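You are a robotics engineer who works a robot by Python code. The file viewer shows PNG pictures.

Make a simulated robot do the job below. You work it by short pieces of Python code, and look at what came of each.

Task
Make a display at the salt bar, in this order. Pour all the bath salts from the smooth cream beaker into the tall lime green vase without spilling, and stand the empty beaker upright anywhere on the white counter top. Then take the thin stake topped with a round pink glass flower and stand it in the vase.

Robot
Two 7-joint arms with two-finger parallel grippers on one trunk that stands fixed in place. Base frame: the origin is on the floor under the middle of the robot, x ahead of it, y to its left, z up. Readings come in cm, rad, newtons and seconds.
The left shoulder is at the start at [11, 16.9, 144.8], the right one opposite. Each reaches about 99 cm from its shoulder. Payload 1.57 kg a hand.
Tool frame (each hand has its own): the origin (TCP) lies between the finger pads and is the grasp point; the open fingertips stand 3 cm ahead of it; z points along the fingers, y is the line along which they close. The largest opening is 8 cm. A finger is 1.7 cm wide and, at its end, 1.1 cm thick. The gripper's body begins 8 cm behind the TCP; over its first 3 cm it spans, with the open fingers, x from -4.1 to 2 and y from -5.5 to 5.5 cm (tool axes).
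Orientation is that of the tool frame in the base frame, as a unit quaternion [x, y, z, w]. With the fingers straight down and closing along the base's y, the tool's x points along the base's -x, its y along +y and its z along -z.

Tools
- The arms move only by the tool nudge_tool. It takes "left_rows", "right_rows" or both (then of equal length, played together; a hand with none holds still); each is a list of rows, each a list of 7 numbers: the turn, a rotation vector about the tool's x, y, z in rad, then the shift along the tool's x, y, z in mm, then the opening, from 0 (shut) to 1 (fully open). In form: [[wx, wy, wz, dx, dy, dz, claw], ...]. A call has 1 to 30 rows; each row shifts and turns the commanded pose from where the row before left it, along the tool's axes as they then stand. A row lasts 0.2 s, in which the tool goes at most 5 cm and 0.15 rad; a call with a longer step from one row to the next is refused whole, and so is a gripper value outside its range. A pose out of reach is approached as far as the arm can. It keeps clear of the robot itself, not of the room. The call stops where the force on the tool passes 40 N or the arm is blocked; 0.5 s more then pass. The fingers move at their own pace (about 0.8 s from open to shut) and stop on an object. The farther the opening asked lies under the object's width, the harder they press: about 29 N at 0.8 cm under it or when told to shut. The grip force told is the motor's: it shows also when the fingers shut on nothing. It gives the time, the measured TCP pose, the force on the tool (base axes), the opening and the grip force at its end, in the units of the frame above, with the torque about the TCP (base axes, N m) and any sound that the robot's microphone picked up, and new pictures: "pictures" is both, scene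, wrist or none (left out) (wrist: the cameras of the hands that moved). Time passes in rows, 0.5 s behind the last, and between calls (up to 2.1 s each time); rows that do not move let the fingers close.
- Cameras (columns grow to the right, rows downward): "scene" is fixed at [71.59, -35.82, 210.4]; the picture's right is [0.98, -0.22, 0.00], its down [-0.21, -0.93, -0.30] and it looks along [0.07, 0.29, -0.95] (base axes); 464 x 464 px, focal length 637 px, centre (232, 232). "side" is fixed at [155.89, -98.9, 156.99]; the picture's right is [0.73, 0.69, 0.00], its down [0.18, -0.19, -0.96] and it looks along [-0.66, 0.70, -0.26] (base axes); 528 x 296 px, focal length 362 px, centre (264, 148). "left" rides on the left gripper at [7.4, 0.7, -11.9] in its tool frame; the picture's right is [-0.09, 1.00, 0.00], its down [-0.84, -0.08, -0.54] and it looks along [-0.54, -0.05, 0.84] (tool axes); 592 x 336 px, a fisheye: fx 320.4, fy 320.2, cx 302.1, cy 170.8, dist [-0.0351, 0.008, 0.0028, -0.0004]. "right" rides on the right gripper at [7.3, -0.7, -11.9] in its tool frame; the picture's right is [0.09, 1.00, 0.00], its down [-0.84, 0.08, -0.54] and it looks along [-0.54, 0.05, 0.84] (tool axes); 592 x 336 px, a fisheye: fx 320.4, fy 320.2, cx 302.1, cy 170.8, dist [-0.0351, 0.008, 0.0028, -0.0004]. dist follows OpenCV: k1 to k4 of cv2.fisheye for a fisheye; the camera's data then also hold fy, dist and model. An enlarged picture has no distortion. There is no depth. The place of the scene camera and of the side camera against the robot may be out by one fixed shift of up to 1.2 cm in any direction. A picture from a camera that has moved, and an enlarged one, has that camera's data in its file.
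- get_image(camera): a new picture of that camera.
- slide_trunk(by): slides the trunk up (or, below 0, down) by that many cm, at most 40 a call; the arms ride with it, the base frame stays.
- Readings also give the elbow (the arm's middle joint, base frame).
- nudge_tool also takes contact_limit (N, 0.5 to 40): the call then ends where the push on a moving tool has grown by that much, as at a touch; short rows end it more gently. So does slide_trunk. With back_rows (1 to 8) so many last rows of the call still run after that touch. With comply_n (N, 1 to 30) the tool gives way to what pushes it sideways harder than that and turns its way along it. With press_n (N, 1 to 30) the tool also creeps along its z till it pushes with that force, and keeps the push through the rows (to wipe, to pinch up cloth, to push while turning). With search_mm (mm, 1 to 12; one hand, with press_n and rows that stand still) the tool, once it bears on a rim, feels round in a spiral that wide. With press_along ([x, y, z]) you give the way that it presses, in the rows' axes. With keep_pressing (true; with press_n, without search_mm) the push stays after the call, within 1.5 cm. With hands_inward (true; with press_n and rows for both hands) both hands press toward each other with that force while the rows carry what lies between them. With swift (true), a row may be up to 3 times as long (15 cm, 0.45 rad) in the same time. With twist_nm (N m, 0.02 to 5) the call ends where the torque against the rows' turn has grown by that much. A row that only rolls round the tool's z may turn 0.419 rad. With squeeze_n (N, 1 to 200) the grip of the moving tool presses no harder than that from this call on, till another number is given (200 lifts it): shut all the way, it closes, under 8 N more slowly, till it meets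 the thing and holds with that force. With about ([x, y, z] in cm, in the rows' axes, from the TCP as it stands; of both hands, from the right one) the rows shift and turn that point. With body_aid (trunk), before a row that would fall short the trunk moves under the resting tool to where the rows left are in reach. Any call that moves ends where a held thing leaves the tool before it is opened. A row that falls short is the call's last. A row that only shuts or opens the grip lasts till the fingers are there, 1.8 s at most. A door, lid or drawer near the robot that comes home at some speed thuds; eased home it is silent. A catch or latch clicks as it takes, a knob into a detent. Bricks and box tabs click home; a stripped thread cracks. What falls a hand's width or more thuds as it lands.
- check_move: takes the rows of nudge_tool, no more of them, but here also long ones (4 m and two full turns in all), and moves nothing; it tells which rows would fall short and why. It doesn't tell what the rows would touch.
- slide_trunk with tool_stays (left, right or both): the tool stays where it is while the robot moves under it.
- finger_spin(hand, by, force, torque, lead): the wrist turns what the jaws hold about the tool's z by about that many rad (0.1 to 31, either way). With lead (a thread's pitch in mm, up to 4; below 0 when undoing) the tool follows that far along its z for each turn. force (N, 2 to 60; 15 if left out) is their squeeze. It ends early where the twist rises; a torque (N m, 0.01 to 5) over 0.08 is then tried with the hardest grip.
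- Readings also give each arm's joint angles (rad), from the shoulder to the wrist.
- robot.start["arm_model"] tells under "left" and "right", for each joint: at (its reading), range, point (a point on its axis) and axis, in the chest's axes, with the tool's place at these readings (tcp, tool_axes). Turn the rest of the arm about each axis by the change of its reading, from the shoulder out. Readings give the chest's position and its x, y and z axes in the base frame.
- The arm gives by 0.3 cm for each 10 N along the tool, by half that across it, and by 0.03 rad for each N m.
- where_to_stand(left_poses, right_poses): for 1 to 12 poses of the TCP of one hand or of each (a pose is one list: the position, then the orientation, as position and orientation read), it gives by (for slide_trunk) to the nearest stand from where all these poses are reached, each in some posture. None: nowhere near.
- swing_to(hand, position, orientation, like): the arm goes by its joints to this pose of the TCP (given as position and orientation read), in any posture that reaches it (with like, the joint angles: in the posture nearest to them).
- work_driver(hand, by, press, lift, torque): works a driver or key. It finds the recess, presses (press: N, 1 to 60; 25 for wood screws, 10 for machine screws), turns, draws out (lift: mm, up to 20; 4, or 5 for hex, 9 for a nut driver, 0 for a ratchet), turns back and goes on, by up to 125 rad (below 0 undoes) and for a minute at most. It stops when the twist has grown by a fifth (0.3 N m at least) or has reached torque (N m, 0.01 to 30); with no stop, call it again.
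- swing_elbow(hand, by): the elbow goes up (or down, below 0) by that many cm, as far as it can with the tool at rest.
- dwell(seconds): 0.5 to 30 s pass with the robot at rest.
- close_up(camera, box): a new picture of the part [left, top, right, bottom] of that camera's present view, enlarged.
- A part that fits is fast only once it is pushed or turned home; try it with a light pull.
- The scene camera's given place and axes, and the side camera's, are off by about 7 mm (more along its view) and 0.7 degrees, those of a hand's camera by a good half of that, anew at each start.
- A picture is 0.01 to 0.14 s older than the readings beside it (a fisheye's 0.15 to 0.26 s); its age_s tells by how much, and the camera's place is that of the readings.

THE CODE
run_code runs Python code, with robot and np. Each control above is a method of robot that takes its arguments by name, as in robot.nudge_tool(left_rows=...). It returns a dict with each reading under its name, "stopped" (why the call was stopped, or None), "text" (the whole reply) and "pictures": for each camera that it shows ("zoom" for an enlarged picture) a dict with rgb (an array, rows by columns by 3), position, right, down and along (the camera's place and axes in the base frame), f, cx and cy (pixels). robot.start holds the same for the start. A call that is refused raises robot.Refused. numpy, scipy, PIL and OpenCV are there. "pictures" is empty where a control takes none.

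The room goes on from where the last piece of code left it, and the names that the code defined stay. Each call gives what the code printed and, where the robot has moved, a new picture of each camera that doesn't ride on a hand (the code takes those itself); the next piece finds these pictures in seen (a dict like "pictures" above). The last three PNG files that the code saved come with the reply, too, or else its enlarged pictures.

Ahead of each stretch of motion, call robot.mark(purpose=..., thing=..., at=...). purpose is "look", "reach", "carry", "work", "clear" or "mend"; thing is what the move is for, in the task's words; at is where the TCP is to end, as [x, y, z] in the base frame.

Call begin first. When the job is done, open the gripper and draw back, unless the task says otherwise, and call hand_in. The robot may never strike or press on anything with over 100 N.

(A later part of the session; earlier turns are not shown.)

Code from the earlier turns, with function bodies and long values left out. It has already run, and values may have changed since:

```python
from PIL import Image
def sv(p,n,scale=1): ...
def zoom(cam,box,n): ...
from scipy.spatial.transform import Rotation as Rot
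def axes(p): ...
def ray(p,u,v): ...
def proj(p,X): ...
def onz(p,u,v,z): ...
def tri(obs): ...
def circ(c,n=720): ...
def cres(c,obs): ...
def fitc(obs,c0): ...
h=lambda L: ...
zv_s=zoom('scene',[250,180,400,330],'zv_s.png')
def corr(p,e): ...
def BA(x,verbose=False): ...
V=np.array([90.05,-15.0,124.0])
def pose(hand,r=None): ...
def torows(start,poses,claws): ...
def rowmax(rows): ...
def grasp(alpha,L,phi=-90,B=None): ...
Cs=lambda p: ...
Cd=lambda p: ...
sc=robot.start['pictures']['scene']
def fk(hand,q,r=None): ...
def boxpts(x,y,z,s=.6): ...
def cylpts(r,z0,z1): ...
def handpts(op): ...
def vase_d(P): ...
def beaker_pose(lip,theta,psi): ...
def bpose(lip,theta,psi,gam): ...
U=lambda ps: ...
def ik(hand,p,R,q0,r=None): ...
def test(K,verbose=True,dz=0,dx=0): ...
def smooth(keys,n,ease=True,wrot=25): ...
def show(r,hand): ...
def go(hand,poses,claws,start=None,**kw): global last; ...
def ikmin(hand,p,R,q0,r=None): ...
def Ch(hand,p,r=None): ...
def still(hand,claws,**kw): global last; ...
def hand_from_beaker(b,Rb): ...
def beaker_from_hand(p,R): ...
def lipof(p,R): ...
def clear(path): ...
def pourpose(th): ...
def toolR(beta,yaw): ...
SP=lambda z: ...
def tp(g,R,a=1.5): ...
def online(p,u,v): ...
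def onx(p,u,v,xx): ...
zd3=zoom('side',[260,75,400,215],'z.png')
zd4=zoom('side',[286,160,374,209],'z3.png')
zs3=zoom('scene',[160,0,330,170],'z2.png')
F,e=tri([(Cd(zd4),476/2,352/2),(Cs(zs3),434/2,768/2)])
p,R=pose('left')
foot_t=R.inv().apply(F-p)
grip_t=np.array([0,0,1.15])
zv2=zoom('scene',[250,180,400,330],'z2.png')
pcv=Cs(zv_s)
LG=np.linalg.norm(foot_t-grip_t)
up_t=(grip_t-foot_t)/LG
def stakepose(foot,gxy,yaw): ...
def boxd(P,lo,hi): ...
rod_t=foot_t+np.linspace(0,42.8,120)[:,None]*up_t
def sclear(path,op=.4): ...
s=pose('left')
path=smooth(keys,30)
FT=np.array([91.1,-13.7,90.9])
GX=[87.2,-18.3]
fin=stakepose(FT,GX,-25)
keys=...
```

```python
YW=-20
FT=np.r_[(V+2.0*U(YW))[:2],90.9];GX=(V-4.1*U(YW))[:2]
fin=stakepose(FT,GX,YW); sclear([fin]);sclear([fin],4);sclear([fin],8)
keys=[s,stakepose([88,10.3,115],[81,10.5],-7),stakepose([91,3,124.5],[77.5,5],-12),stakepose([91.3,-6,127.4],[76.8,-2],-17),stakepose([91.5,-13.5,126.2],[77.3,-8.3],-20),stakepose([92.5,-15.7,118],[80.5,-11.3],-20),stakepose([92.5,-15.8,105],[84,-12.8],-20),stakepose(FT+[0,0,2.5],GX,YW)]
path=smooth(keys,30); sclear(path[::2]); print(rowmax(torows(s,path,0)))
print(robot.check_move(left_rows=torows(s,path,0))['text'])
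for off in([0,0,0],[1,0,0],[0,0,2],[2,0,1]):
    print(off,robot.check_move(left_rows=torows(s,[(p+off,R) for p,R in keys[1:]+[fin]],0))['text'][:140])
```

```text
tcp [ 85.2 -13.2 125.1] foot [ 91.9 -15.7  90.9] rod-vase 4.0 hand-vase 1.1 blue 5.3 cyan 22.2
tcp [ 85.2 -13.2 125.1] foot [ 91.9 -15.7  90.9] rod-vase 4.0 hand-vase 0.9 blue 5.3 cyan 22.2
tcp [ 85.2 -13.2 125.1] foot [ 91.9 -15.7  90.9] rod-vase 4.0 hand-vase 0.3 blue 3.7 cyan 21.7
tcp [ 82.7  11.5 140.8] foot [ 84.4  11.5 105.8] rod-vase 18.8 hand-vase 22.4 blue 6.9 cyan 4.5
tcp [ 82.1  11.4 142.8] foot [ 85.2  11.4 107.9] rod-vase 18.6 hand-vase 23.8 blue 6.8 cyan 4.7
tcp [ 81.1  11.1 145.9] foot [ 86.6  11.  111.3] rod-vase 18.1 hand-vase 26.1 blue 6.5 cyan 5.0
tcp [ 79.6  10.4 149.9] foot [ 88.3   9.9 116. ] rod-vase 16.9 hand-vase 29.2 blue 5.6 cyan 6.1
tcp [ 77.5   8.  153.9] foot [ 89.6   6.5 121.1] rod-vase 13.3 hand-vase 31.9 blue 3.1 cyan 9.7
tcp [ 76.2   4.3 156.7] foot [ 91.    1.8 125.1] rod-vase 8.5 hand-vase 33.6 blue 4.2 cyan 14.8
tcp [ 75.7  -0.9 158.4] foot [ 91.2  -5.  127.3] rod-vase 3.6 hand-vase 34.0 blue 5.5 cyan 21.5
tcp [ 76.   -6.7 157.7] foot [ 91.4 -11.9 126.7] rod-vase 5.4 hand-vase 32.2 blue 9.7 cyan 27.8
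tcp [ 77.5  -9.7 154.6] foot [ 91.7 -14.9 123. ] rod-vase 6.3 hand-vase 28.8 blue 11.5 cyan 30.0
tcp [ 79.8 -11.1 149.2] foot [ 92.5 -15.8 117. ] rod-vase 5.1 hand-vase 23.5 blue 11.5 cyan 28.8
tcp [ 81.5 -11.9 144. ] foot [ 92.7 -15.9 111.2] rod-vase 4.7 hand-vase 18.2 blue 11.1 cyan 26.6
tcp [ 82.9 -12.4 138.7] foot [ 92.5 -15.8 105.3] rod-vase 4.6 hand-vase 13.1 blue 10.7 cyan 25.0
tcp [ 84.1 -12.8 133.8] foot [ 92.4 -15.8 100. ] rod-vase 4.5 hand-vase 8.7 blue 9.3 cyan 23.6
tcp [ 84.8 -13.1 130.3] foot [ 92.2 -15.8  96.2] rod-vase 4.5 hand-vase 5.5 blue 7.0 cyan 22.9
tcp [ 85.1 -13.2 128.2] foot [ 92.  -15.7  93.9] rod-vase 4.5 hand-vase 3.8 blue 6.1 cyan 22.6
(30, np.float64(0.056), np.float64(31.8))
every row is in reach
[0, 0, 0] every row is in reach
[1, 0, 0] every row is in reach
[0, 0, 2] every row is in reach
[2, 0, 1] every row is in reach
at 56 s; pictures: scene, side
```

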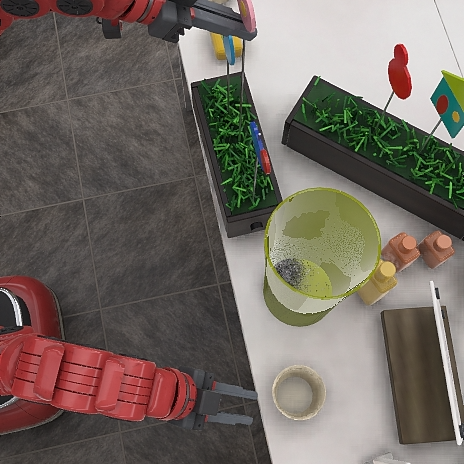

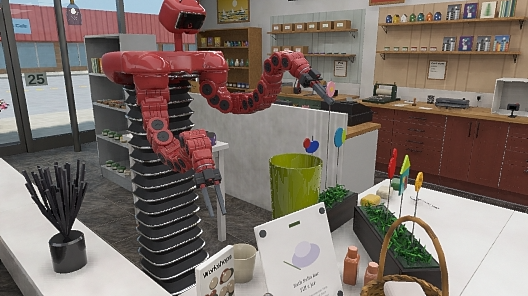

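```python
GX=(V-3.4*U(YW))[:2]; fin=stakepose(FT,GX,YW); sclear([fin]);sclear([fin],7.5)
keys[4]=stakepose([91.5,-14.3,126.0],[77.5,-9],-20)
path=smooth(keys[:5],20); sclear(path[1::2])
t=robot.check_move(left_rows=torows(s,path+keys[5:7]+[fin],0))['text'];print(t)
robot.mark(purpose='carry',thing='pink flower stake to the vase',at=[float(a) for a in fin[0]])
if 'every row' in t:
    r=go('left',path,0); sclear([pose('left')])
    zd5=zoom('side',[220,20,380,190],'z.png');sv(zd5,'z.png',2)
    zd6=zoom('side',[250,130,338,179],'z3.png');sv(zd6,'z3.png',2)
    zs5=zoom('scene',[220,150,400,330],'z2.png');sv(zs5,'z2.png',2)
    p,R=pose('left');print(proj(Cd(zd6),p+R.apply(foot_t))*2,proj(Cs(zs5),p+R.apply(foot_t))*2)
```

```text
tcp [ 85.9 -13.5 125.3] foot [ 91.9 -15.7  90.9] rod-vase 4.5 hand-vase 1.6 blue 5.1 cyan 22.2
tcp [ 85.9 -13.5 125.3] foot [ 91.9 -15.7  90.9] rod-vase 4.5 hand-vase 0.8 blue 4.0 cyan 22.1
tcp [ 82.4  11.4 141.6] foot [ 84.7  11.4 106.7] rod-vase 18.7 hand-vase 23.0 blue 6.9 cyan 4.6
tcp [ 81.6  11.3 144.5] foot [ 86.   11.2 109.8] rod-vase 18.4 hand-vase 25.1 blue 6.7 cyan 4.8
tcp [ 80.3  10.8 148.1] foot [ 87.6  10.5 113.9] rod-vase 17.6 hand-vase 27.8 blue 6.1 cyan 5.5
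tcp [ 78.8   9.7 151.5] foot [ 88.9   8.9 118. ] rod-vase 15.8 hand-vase 30.3 blue 4.7 cyan 7.2
tcp [ 77.2   7.3 154.6] foot [ 89.9   5.7 122. ] rod-vase 12.4 hand-vase 32.4 blue 2.9 cyan 10.5
tcp [ 76.2   4.4 156.7] foot [ 91.    1.8 125.1] rod-vase 8.6 hand-vase 33.5 blue 4.2 cyan 14.8
tcp [ 75.8   0.2 158.2] foot [ 91.1  -3.6 127. ] rod-vase 4.3 hand-vase 34.0 blue 5.0 cyan 20.0
tcp [ 75.8  -4.1 158.3] foot [ 91.2  -8.9 127.2] rod-vase 3.6 hand-vase 33.4 blue 7.5 cyan 25.0
tcp [ 76.2  -7.2 157.6] foot [ 91.4 -12.6 126.5] rod-vase 5.9 hand-vase 32.0 blue 10.2 cyan 28.4
tcp [ 76.4  -8.6 157.1] foot [ 91.5 -14.3 126. ] rod-vase 6.7 hand-vase 31.2 blue 11.5 cyan 29.9
every row is in reach
rows (20, np.float64(0.045), np.float64(22.9))
stopped None t 60.7 chest [0.42, -0.13, 138.25]
  position [76.62, -8.65, 157.16]
  orientation [0.132, 0.754, -0.113, 0.634]
  contact_force [-0.2, 0.6, -0.4]
  moment [-0.02, 0.0, 0.03]
  opening 0.28
  grip_force 29.2
  joint angles [0.164, 0.59, -0.375, 0.271, -0.204, -0.48, 0.204]
  elbow [45.49, 6.42, 144.93]
  > left joints allow a turn about the tool's z of: [3.316, -2.967]
  err [ 0.184 -0.038  0.103] [-0.    -0.003  0.001]
tcp [ 76.6  -8.6 157.2] foot [ 91.8 -14.3 126.1] rod-vase 6.6 hand-vase 31.1 blue 11.7 cyan 30.0
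z.png (296, 528, 3) {'position': array([155.89, -98.9 , 156.99]), 'right': array([0.728, 0.686, 0.   ]), 'down': array([ 0.18 , -0.191, -0.965]), 'along': array([-0.662,  0.702, -0.262]), 'f': 631.1, 'cx': 201.3, 'cy': 222.9, 'age_s': 0.131}
z3.png (296, 528, 3) {'position': array([155.89, -98.9 , 156.99]), 'right': array([0.728, 0.686, 0.   ]), 'down': array([ 0.18 , -0.191, -0.965]), 'along': array([-0.662,  0.702, -0.262]), 'f': 2174.7, 'cx': 84.0, 'cy': 109.0, 'age_s': 0.131}
z2.png (464, 464, 3) {'position': array([ 71.59, -35.82, 210.4 ]), 'right': array([ 0.976, -0.22 ,  0.   ]), 'down': array([-0.21, -0.93, -0.3 ]), 'along': array([ 0.066,  0.293, -0.954]), 'f': 1643.1, 'cx': 30.9, 'cy': 211.4, 'age_s': 0.123}
[[619.937 296.811]] [[598.309 414.867]]
at 61 s; pictures: scene, side, z.png, z3.png, z2.png
```

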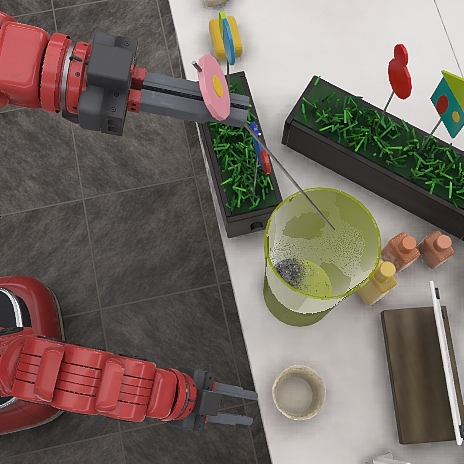

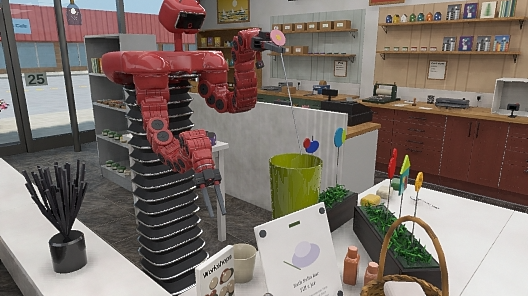

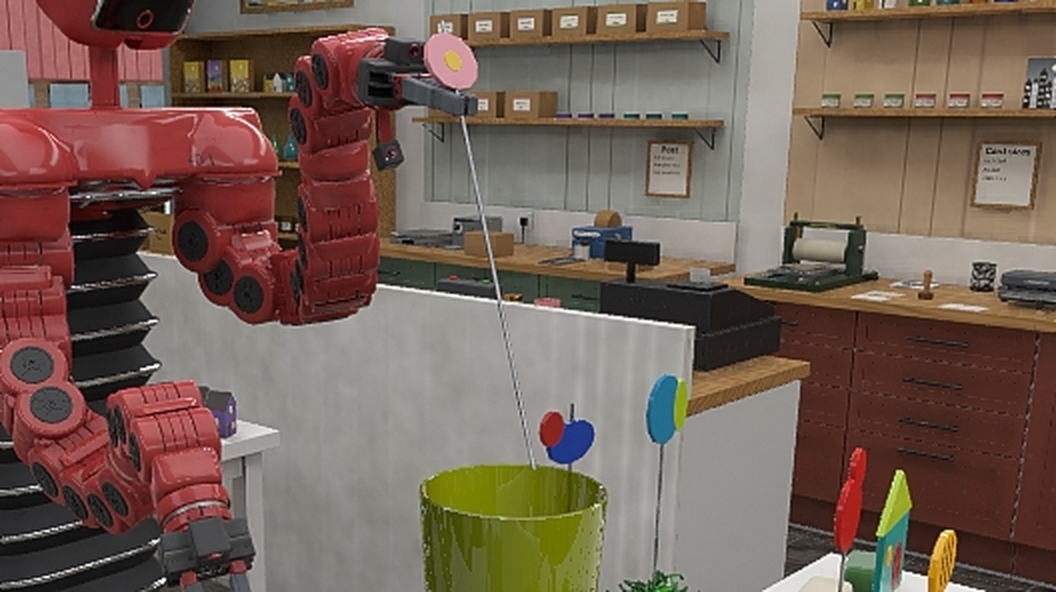

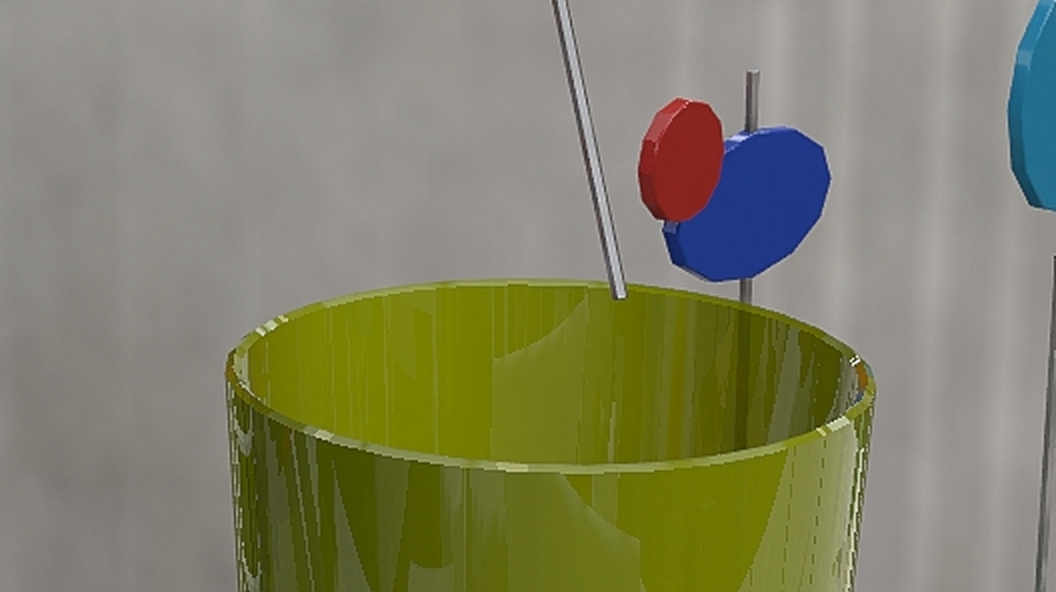

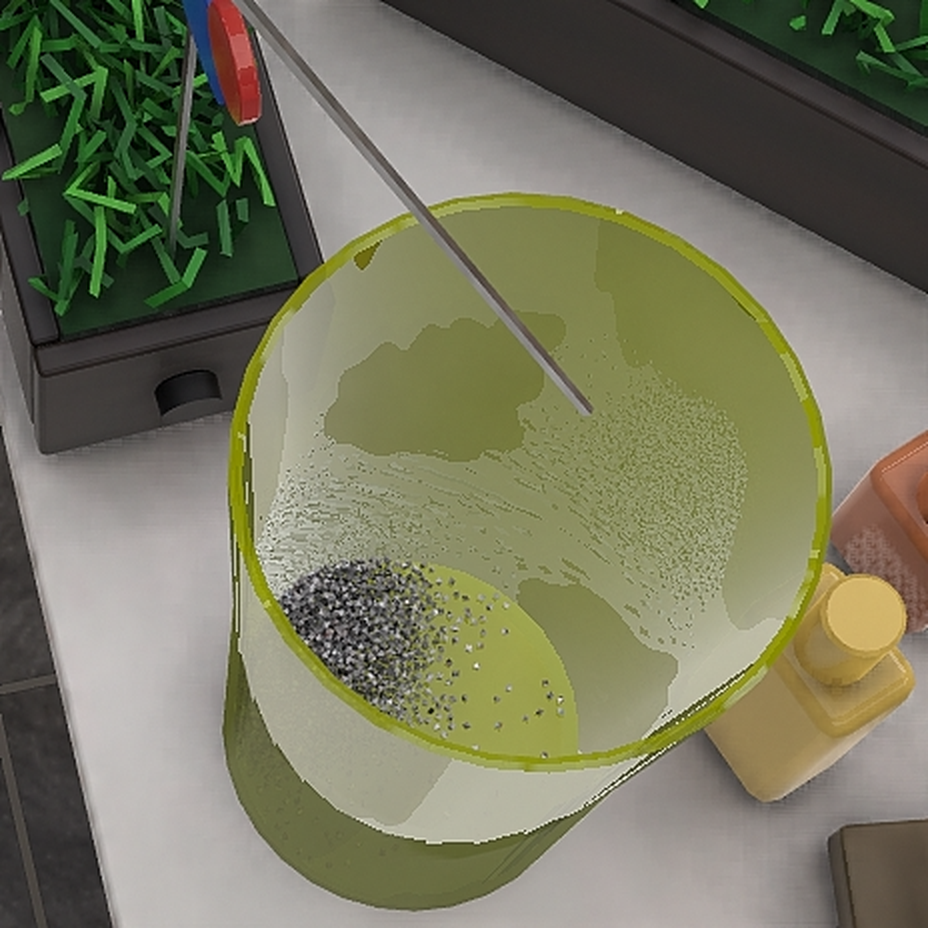

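```python
s=pose('left')
k2=[s,stakepose([92.3,-15.5,118],[80.5,-11.3],-20),stakepose([92.4,-15.8,105],[84.2,-12.9],-20),stakepose(FT+[0,0,2.5],GX,YW)]
path=smooth(k2,18)
t=robot.check_move(left_rows=torows(s,path+[fin],0))['text'];print(t)
robot.mark(purpose='carry',thing='pink flower stake into the vase',at=[float(a) for a in fin[0]])
if 'every row' in t:
    r=go('left',path,0); sclear([pose('left')])
    if r['stopped'] is None and np.linalg.norm(pose('left')[0]-path[-1][0])<.5:
        s=pose('left'); r=go('left',[(s[0]-[0,0,d],s[1]) for d in np.cumsum([.35,.35,.35,.3,.25,.2,.2,.15,.15,.15,.15,.15,.15,.15])],0,contact_limit=3); sclear([pose('left')])
    z=zoom('side',[230,110,354,180],'z.png');sv(z,'z.png',2)
    zs6=zoom('scene',[220,150,400,330],'z2.png');sv(zs6,'z2.png',2)
    l2=robot.get_image(camera='left')['pictures']['left']; sv(l2,'l2.png',2)
    p,R=pose('left');print(proj(Cs(zs6),p+R.apply(foot_t))*2)
```

```text
every row is in reach
rows (18, np.float64(0.022), np.float64(21.7))
stopped None t 64.9 chest [0.45, -0.15, 138.25]
  position [85.72, -13.49, 127.65]
  orientation [0.146, 0.84, -0.092, 0.515]
  contact_force [-0.8, -0.3, -1.1]
  moment [0.02, 0.06, 0.0]
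  opening 0.28
  grip_force 29.2
  joint angles [0.065, 0.503, -0.332, 0.127, -0.291, -0.318, 0.255]
  elbow [48.43, 3.68, 132.81]
  > left joints allow a turn about the tool's z of: [3.491, -2.967]
  err [-0.17  -0.003 -0.138] [ 0.001  0.002 -0.006]
tcp [ 85.7 -13.5 127.6] foot [ 91.6 -15.8  93.3] rod-vase 4.8 hand-vase 3.6 blue 5.7 cyan 22.7
rows (14, np.float64(0.0), np.float64(3.5))
stopped stopped in row 13 (left hand): the force on the tool changed by as much as was asked; the commanded pose now lies on the row's line, as far along as the tool got t 67.9 chest [0.41, -0.13, 138.25]
  position [85.78, -13.51, 125.38]
  orientation [0.146, 0.838, -0.092, 0.517]
  contact_force [-0.7, -0.2, 1.8]
  moment [-0.07, -0.1, -0.02]
  opening 0.28
  grip_force 28.8
  joint angles [0.059, 0.485, -0.328, 0.129, -0.318, -0.304, 0.25]
  elbow [48.55, 4.01, 130.85]
  > left joints allow a turn about the tool's z of: [3.491, -2.967]
  > stopped in row 13 (left hand): the force on the tool changed by as much as was asked; the commanded pose now lies on the row's line, as far along as the tool got
  err [ 0.06 -0.02  0.78] [-0.    -0.005  0.001]
tcp [ 85.8 -13.5 125.4] foot [ 91.9 -15.9  91. ] rod-vase 4.4 hand-vase 1.6 blue 5.2 cyan 22.2
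z.png (296, 528, 3) {'position': array([155.89, -98.9 , 156.99]), 'right': array([0.728, 0.686, 0.   ]), 'down': array([ 0.18 , -0.191, -0.965]), 'along': array([-0.662,  0.702, -0.262]), 'f': 1532.6, 'cx': 145.6, 'cy': 160.7, 'age_s': 0.109}
z2.png (464, 464, 3) {'position': array([ 71.59, -35.82, 210.4 ]), 'right': array([ 0.976, -0.22 ,  0.   ]), 'down': array([-0.21, -0.93, -0.3 ]), 'along': array([ 0.066,  0.293, -0.954]), 'f': 1643.1, 'cx': 30.9, 'cy': 211.4, 'age_s': 0.101}
[[460.738 741.284]]
at 68 s; pictures: scene, side, z.png, z2.png, l2.png
```

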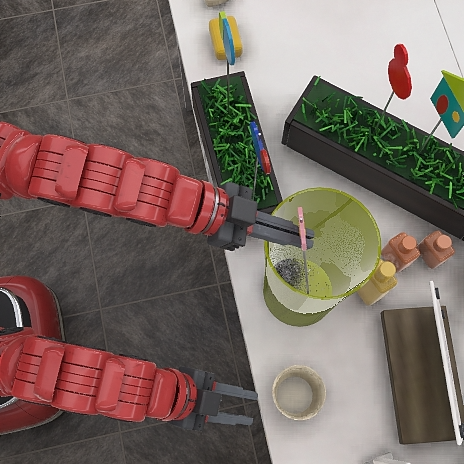

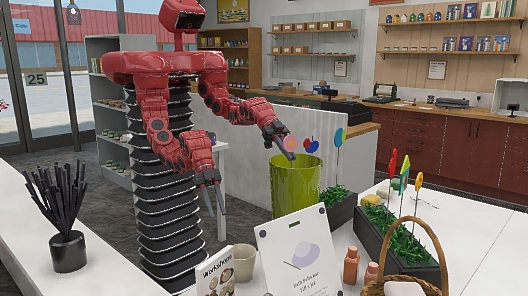

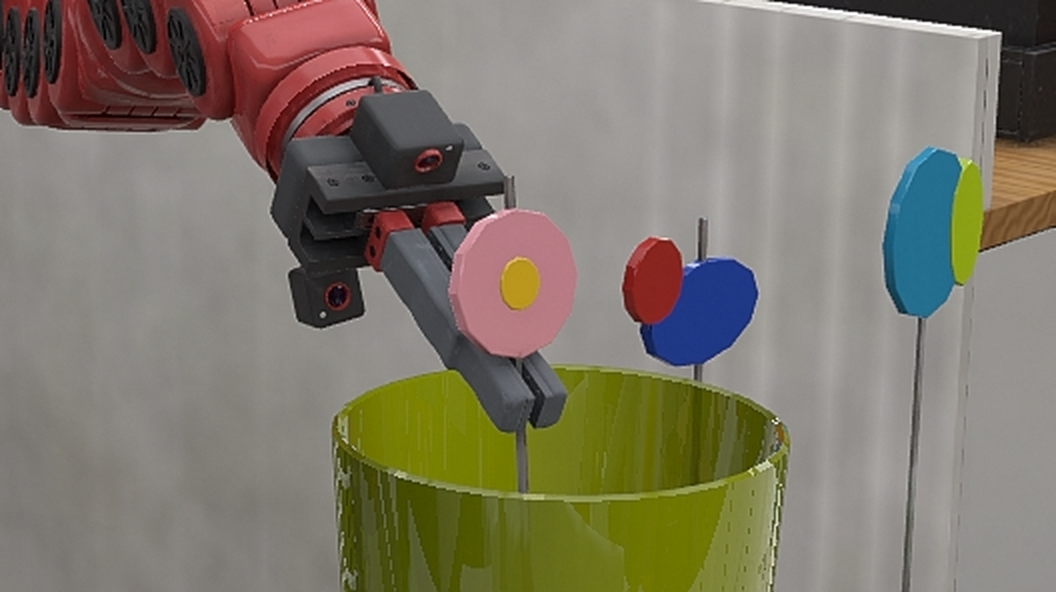

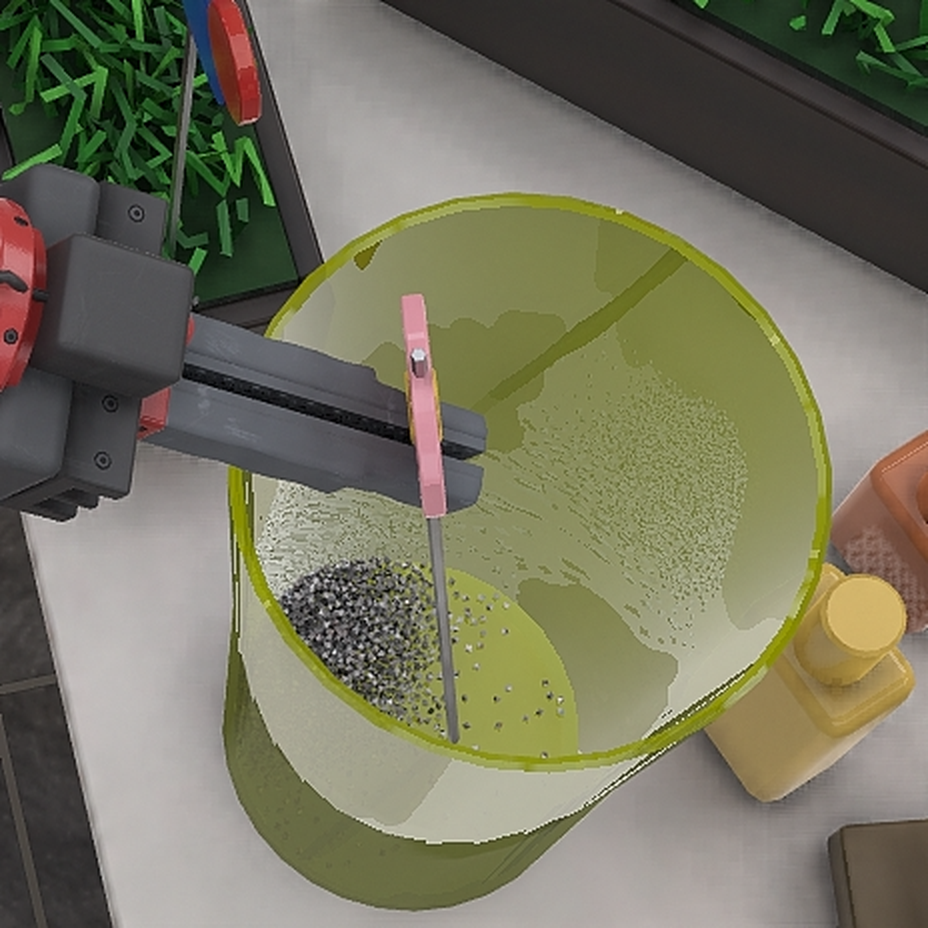

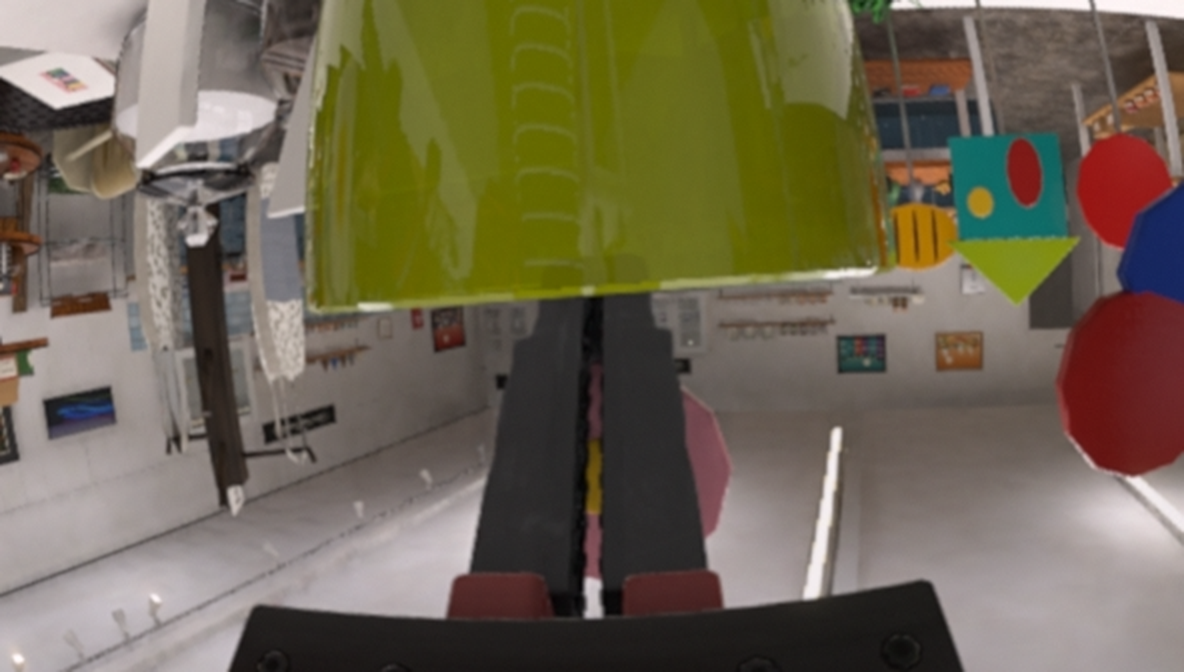

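```python
s=pose('left')
robot.mark(purpose='clear',thing='pink flower stake',at=[float(a) for a in s[0]])
r=still('left',[.1,.2,.3,.4,.5,.6,.7,.8,.93])
z=zoom('side',[230,110,354,180],'z.png');sv(z,'z.png',2)
zs6=zoom('scene',[200,150,400,350],'z2.png');sv(zs6,'z2.png',2)
l2=robot.get_image(camera='left')['pictures']['left']; sv(l2,'l2.png',2)
```

```text
stopped None t 70.5 chest [0.44, -0.14, 138.26]
  position [85.91, -13.61, 125.39]
  orientation [0.147, 0.84, -0.089, 0.515]
  contact_force [1.1, -0.3, 0.8]
  moment [0.03, 0.04, 0.06]
  opening 7.47
  grip_force 0.1
  joint angles [0.052, 0.489, -0.325, 0.124, -0.319, -0.302, 0.255]
  elbow [48.66, 3.53, 131.34]
  > left joints allow a turn about the tool's z of: [3.491, -2.967]
z.png (296, 528, 3) {'position': array([155.89, -98.9 , 156.99]), 'right': array([0.728, 0.686, 0.   ]), 'down': array([ 0.18 , -0.191, -0.965]), 'along': array([-0.662,  0.702, -0.262]), 'f': 1532.6, 'cx': 145.6, 'cy': 160.7, 'age_s': 0.121}
z2.png (464, 464, 3) {'position': array([ 71.59, -35.82, 210.4 ]), 'right': array([ 0.976, -0.22 ,  0.   ]), 'down': array([-0.21, -0.93, -0.3 ]), 'along': array([ 0.066,  0.293, -0.954]), 'f': 1478.8, 'cx': 74.2, 'cy': 190.2, 'age_s': 0.114}
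at 70 s; pictures: scene, side, z.png, z2.png, l2.png
```

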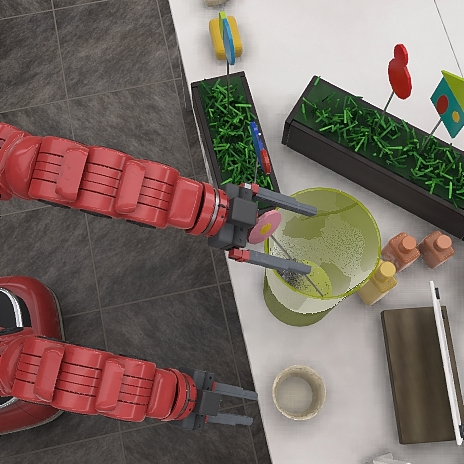

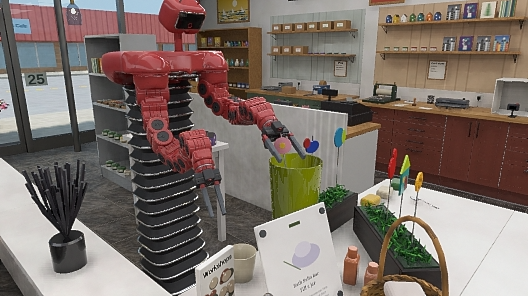

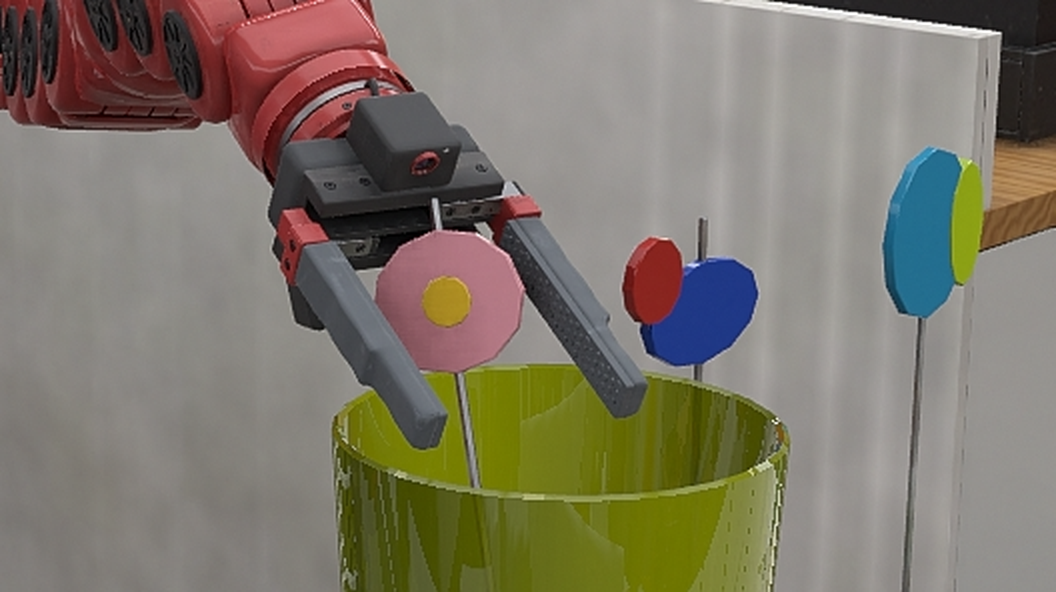

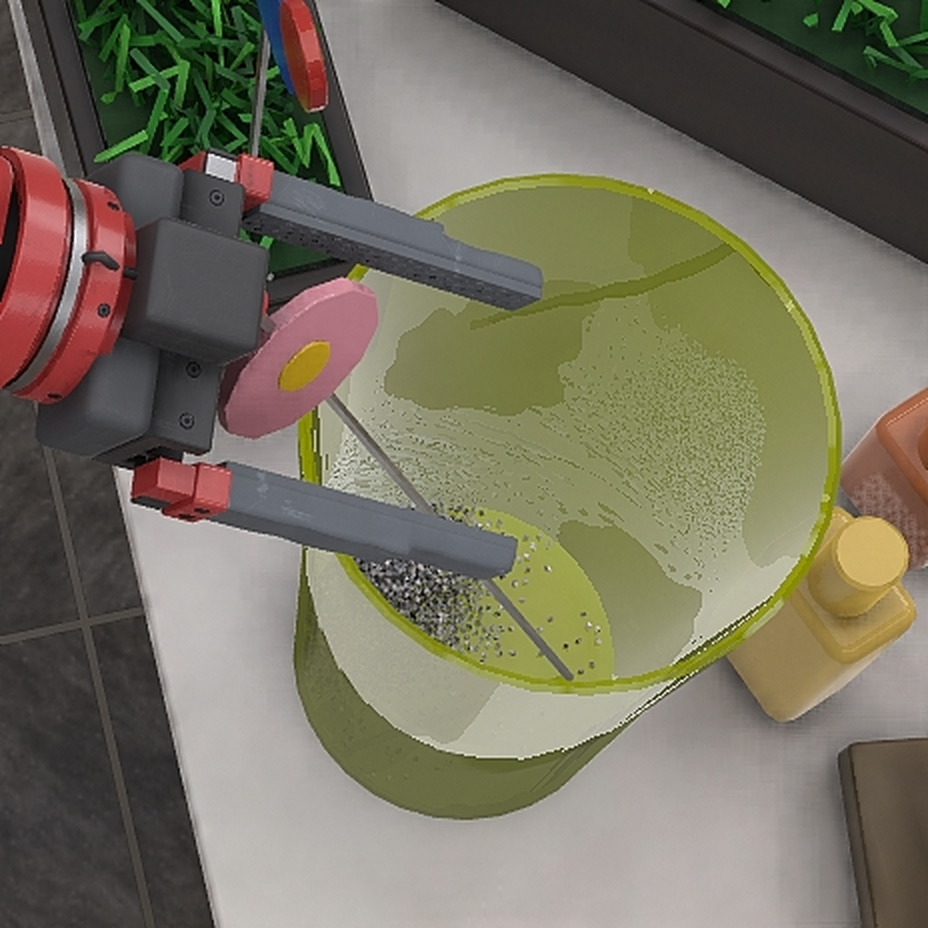

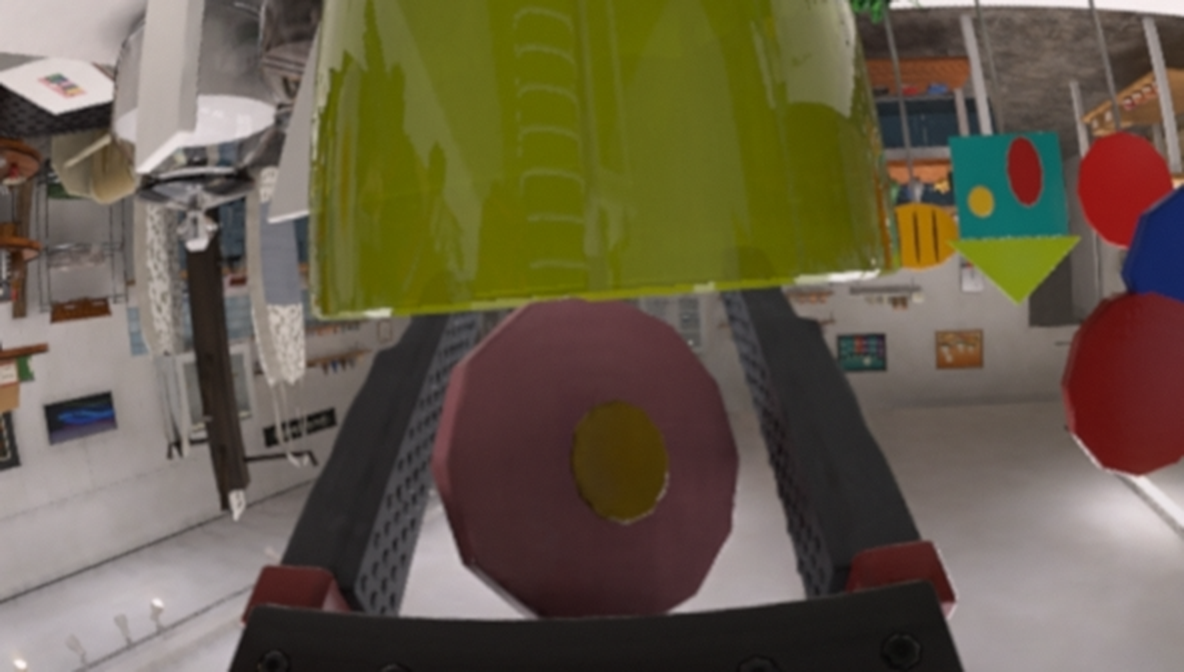

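```python
s=pose('left'); zt=s[1].apply([0,0,1])
ds=np.cumsum([.2,.3,.4,.5,.7,1,1.4,1.8,2.2,2.4,2.4,2.2,1.7,1.1,.5])
path=[(s[0]-zt*d+[0,0,min(1.5,max(0,d-2.5)*.25)],s[1]) for d in ds]
t=robot.check_move(left_rows=torows(s,path,.93))['text'];print(t)
robot.mark(purpose='clear',thing='pink flower stake',at=[float(a) for a in path[-1][0]])
r=go('left',path,.93)
zd7=zoom('side',[230,110,354,180],'z.png');sv(zd7,'z.png',2)
zs7=zoom('scene',[200,150,400,350],'z2.png');sv(zs7,'z2.png',2)
l3=robot.get_image(camera='left')['pictures']['left']; sv(l3,'l2.png',2)
```

```text
every row is in reach
rows (15, np.float64(0.0), np.float64(25.0))
stopped None t 74.0 chest [0.39, -0.14, 138.25]
  position [70.11, -7.95, 135.33]
  orientation [0.148, 0.839, -0.089, 0.516]
  contact_force [-0.5, 0.1, 0.2]
  moment [-0.03, 0.02, 0.03]
  opening 7.47
  grip_force 0.0
  joint angles [-0.098, 0.36, -0.529, 0.456, -0.85, -0.574, -0.307]
  elbow [37.36, -2.29, 130.95]
  > left joints allow a turn about the tool's z of: [2.793, -3.142]
  err [-0.032  0.005 -0.093] [ 0.001 -0.003  0.002]
z.png (296, 528, 3) {'position': array([155.89, -98.9 , 156.99]), 'right': array([0.728, 0.686, 0.   ]), 'down': array([ 0.18 , -0.191, -0.965]), 'along': array([-0.662,  0.702, -0.262]), 'f': 1532.6, 'cx': 145.6, 'cy': 160.7, 'age_s': 0.126}
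z2.png (464, 464, 3) {'position': array([ 71.59, -35.82, 210.4 ]), 'right': array([ 0.976, -0.22 ,  0.   ]), 'down': array([-0.21, -0.93, -0.3 ]), 'along': array([ 0.066,  0.293, -0.954]), 'f': 1478.8, 'cx': 74.2, 'cy': 190.2, 'age_s': 0.118}
at 74 s; pictures: scene, side, z.png, z2.png, l2.png
```

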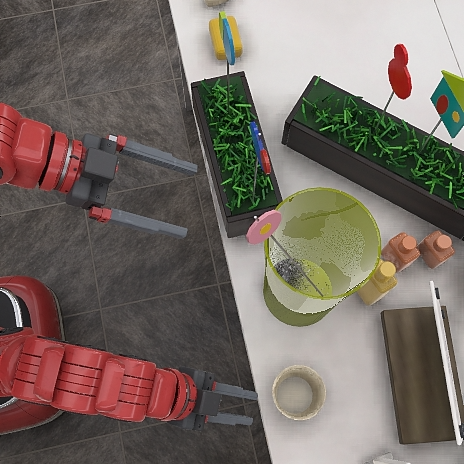

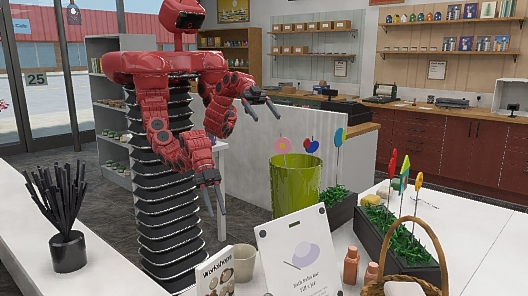

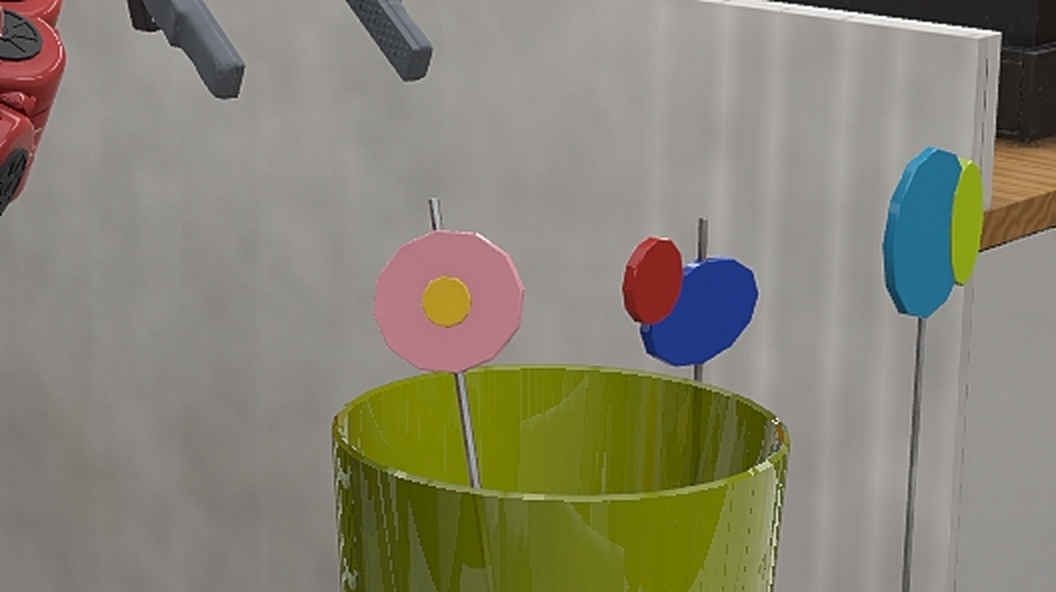

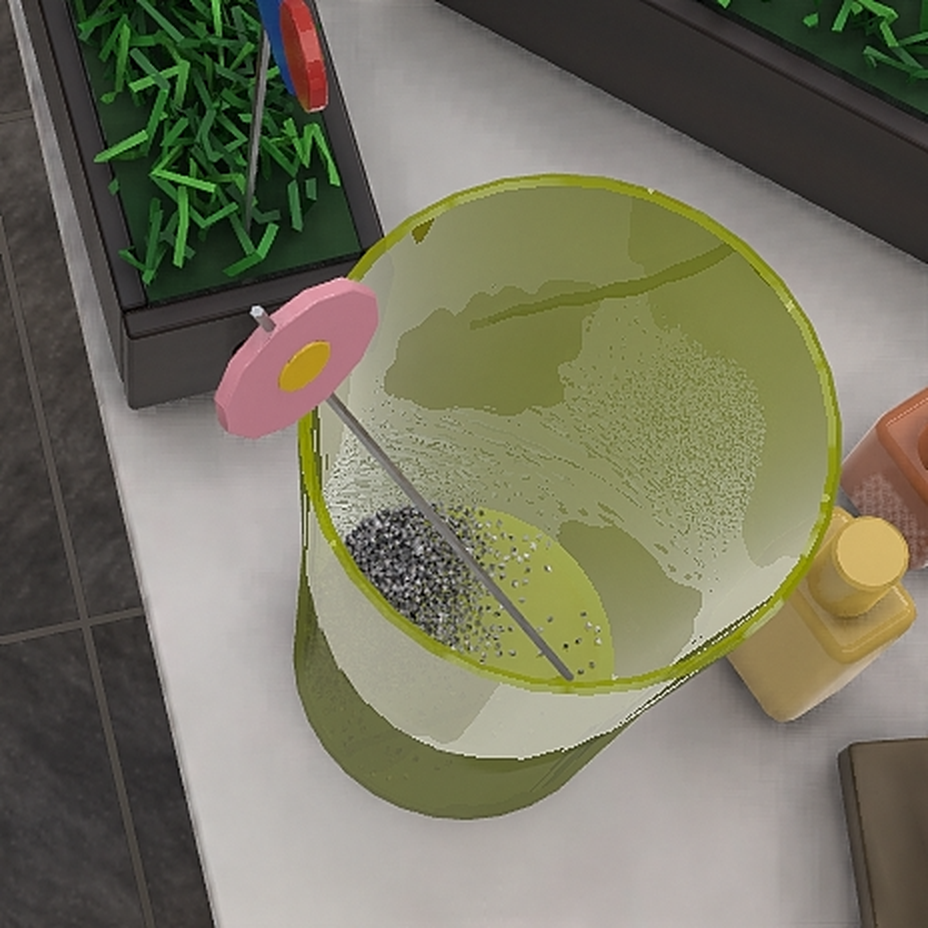

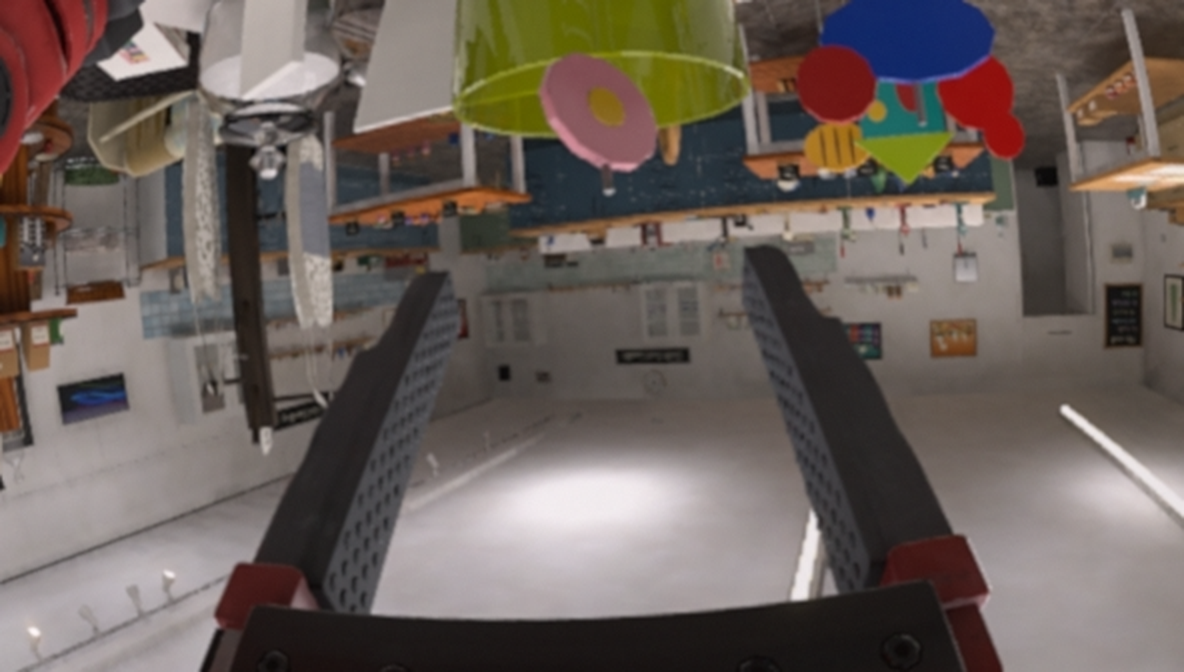

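```python
T,e=tri([(Cd(zd7),434/2,201/2),(Cs(zs7),257/2,312/2)]); F=onz(Cs(zs7),570/2,679/2,91.0)
print(T,e,F,np.linalg.norm(T-F),np.degrees(np.arctan2(np.hypot(*(T-F)[:2]),(T-F)[2])))
r=robot.dwell(seconds=2); print([l for l in r['text'].split('\n') if not l.startswith(('left_','right_'))])
z=zoom('scene',[200,150,400,350],'z2.png');sv(z,'z2.png',2)
n=robot.get_image(camera='scene')['pictures']['scene']
Image.fromarray(np.hstack([sc['rgb'],n['rgb']]).astype('uint8')).resize((1856,928),Image.LANCZOS).save('cmp.png')
sv(robot.get_image(camera='right')['pictures']['right'],'r.png',2)
```

```text
[ 80.831 -11.394 130.387] [0.03, 0.03] [ 94.269 -16.925  91.   ] 41.98269483684462 20.251865056860307
['time: 76.0', 'trunk travel left (down, up): [-78.2, 10.8]', 'chest position: [0.38, -0.15, 138.25]', 'chest axes: [[1.0, 0.0, -0.003], [0.0, 1.0, 0.0008], [0.003, -0.0008, 1.0]]']
z2.png (464, 464, 3) {'position': array([ 71.59, -35.82, 210.4 ]), 'right': array([ 0.976, -0.22 ,  0.   ]), 'down': array([-0.21, -0.93, -0.3 ]), 'along': array([ 0.066,  0.293, -0.954]), 'f': 1478.8, 'cx': 74.2, 'cy': 190.2, 'age_s': 0.115}
at 76 s; pictures: scene, side, z2.png, cmp.png, r.png
```

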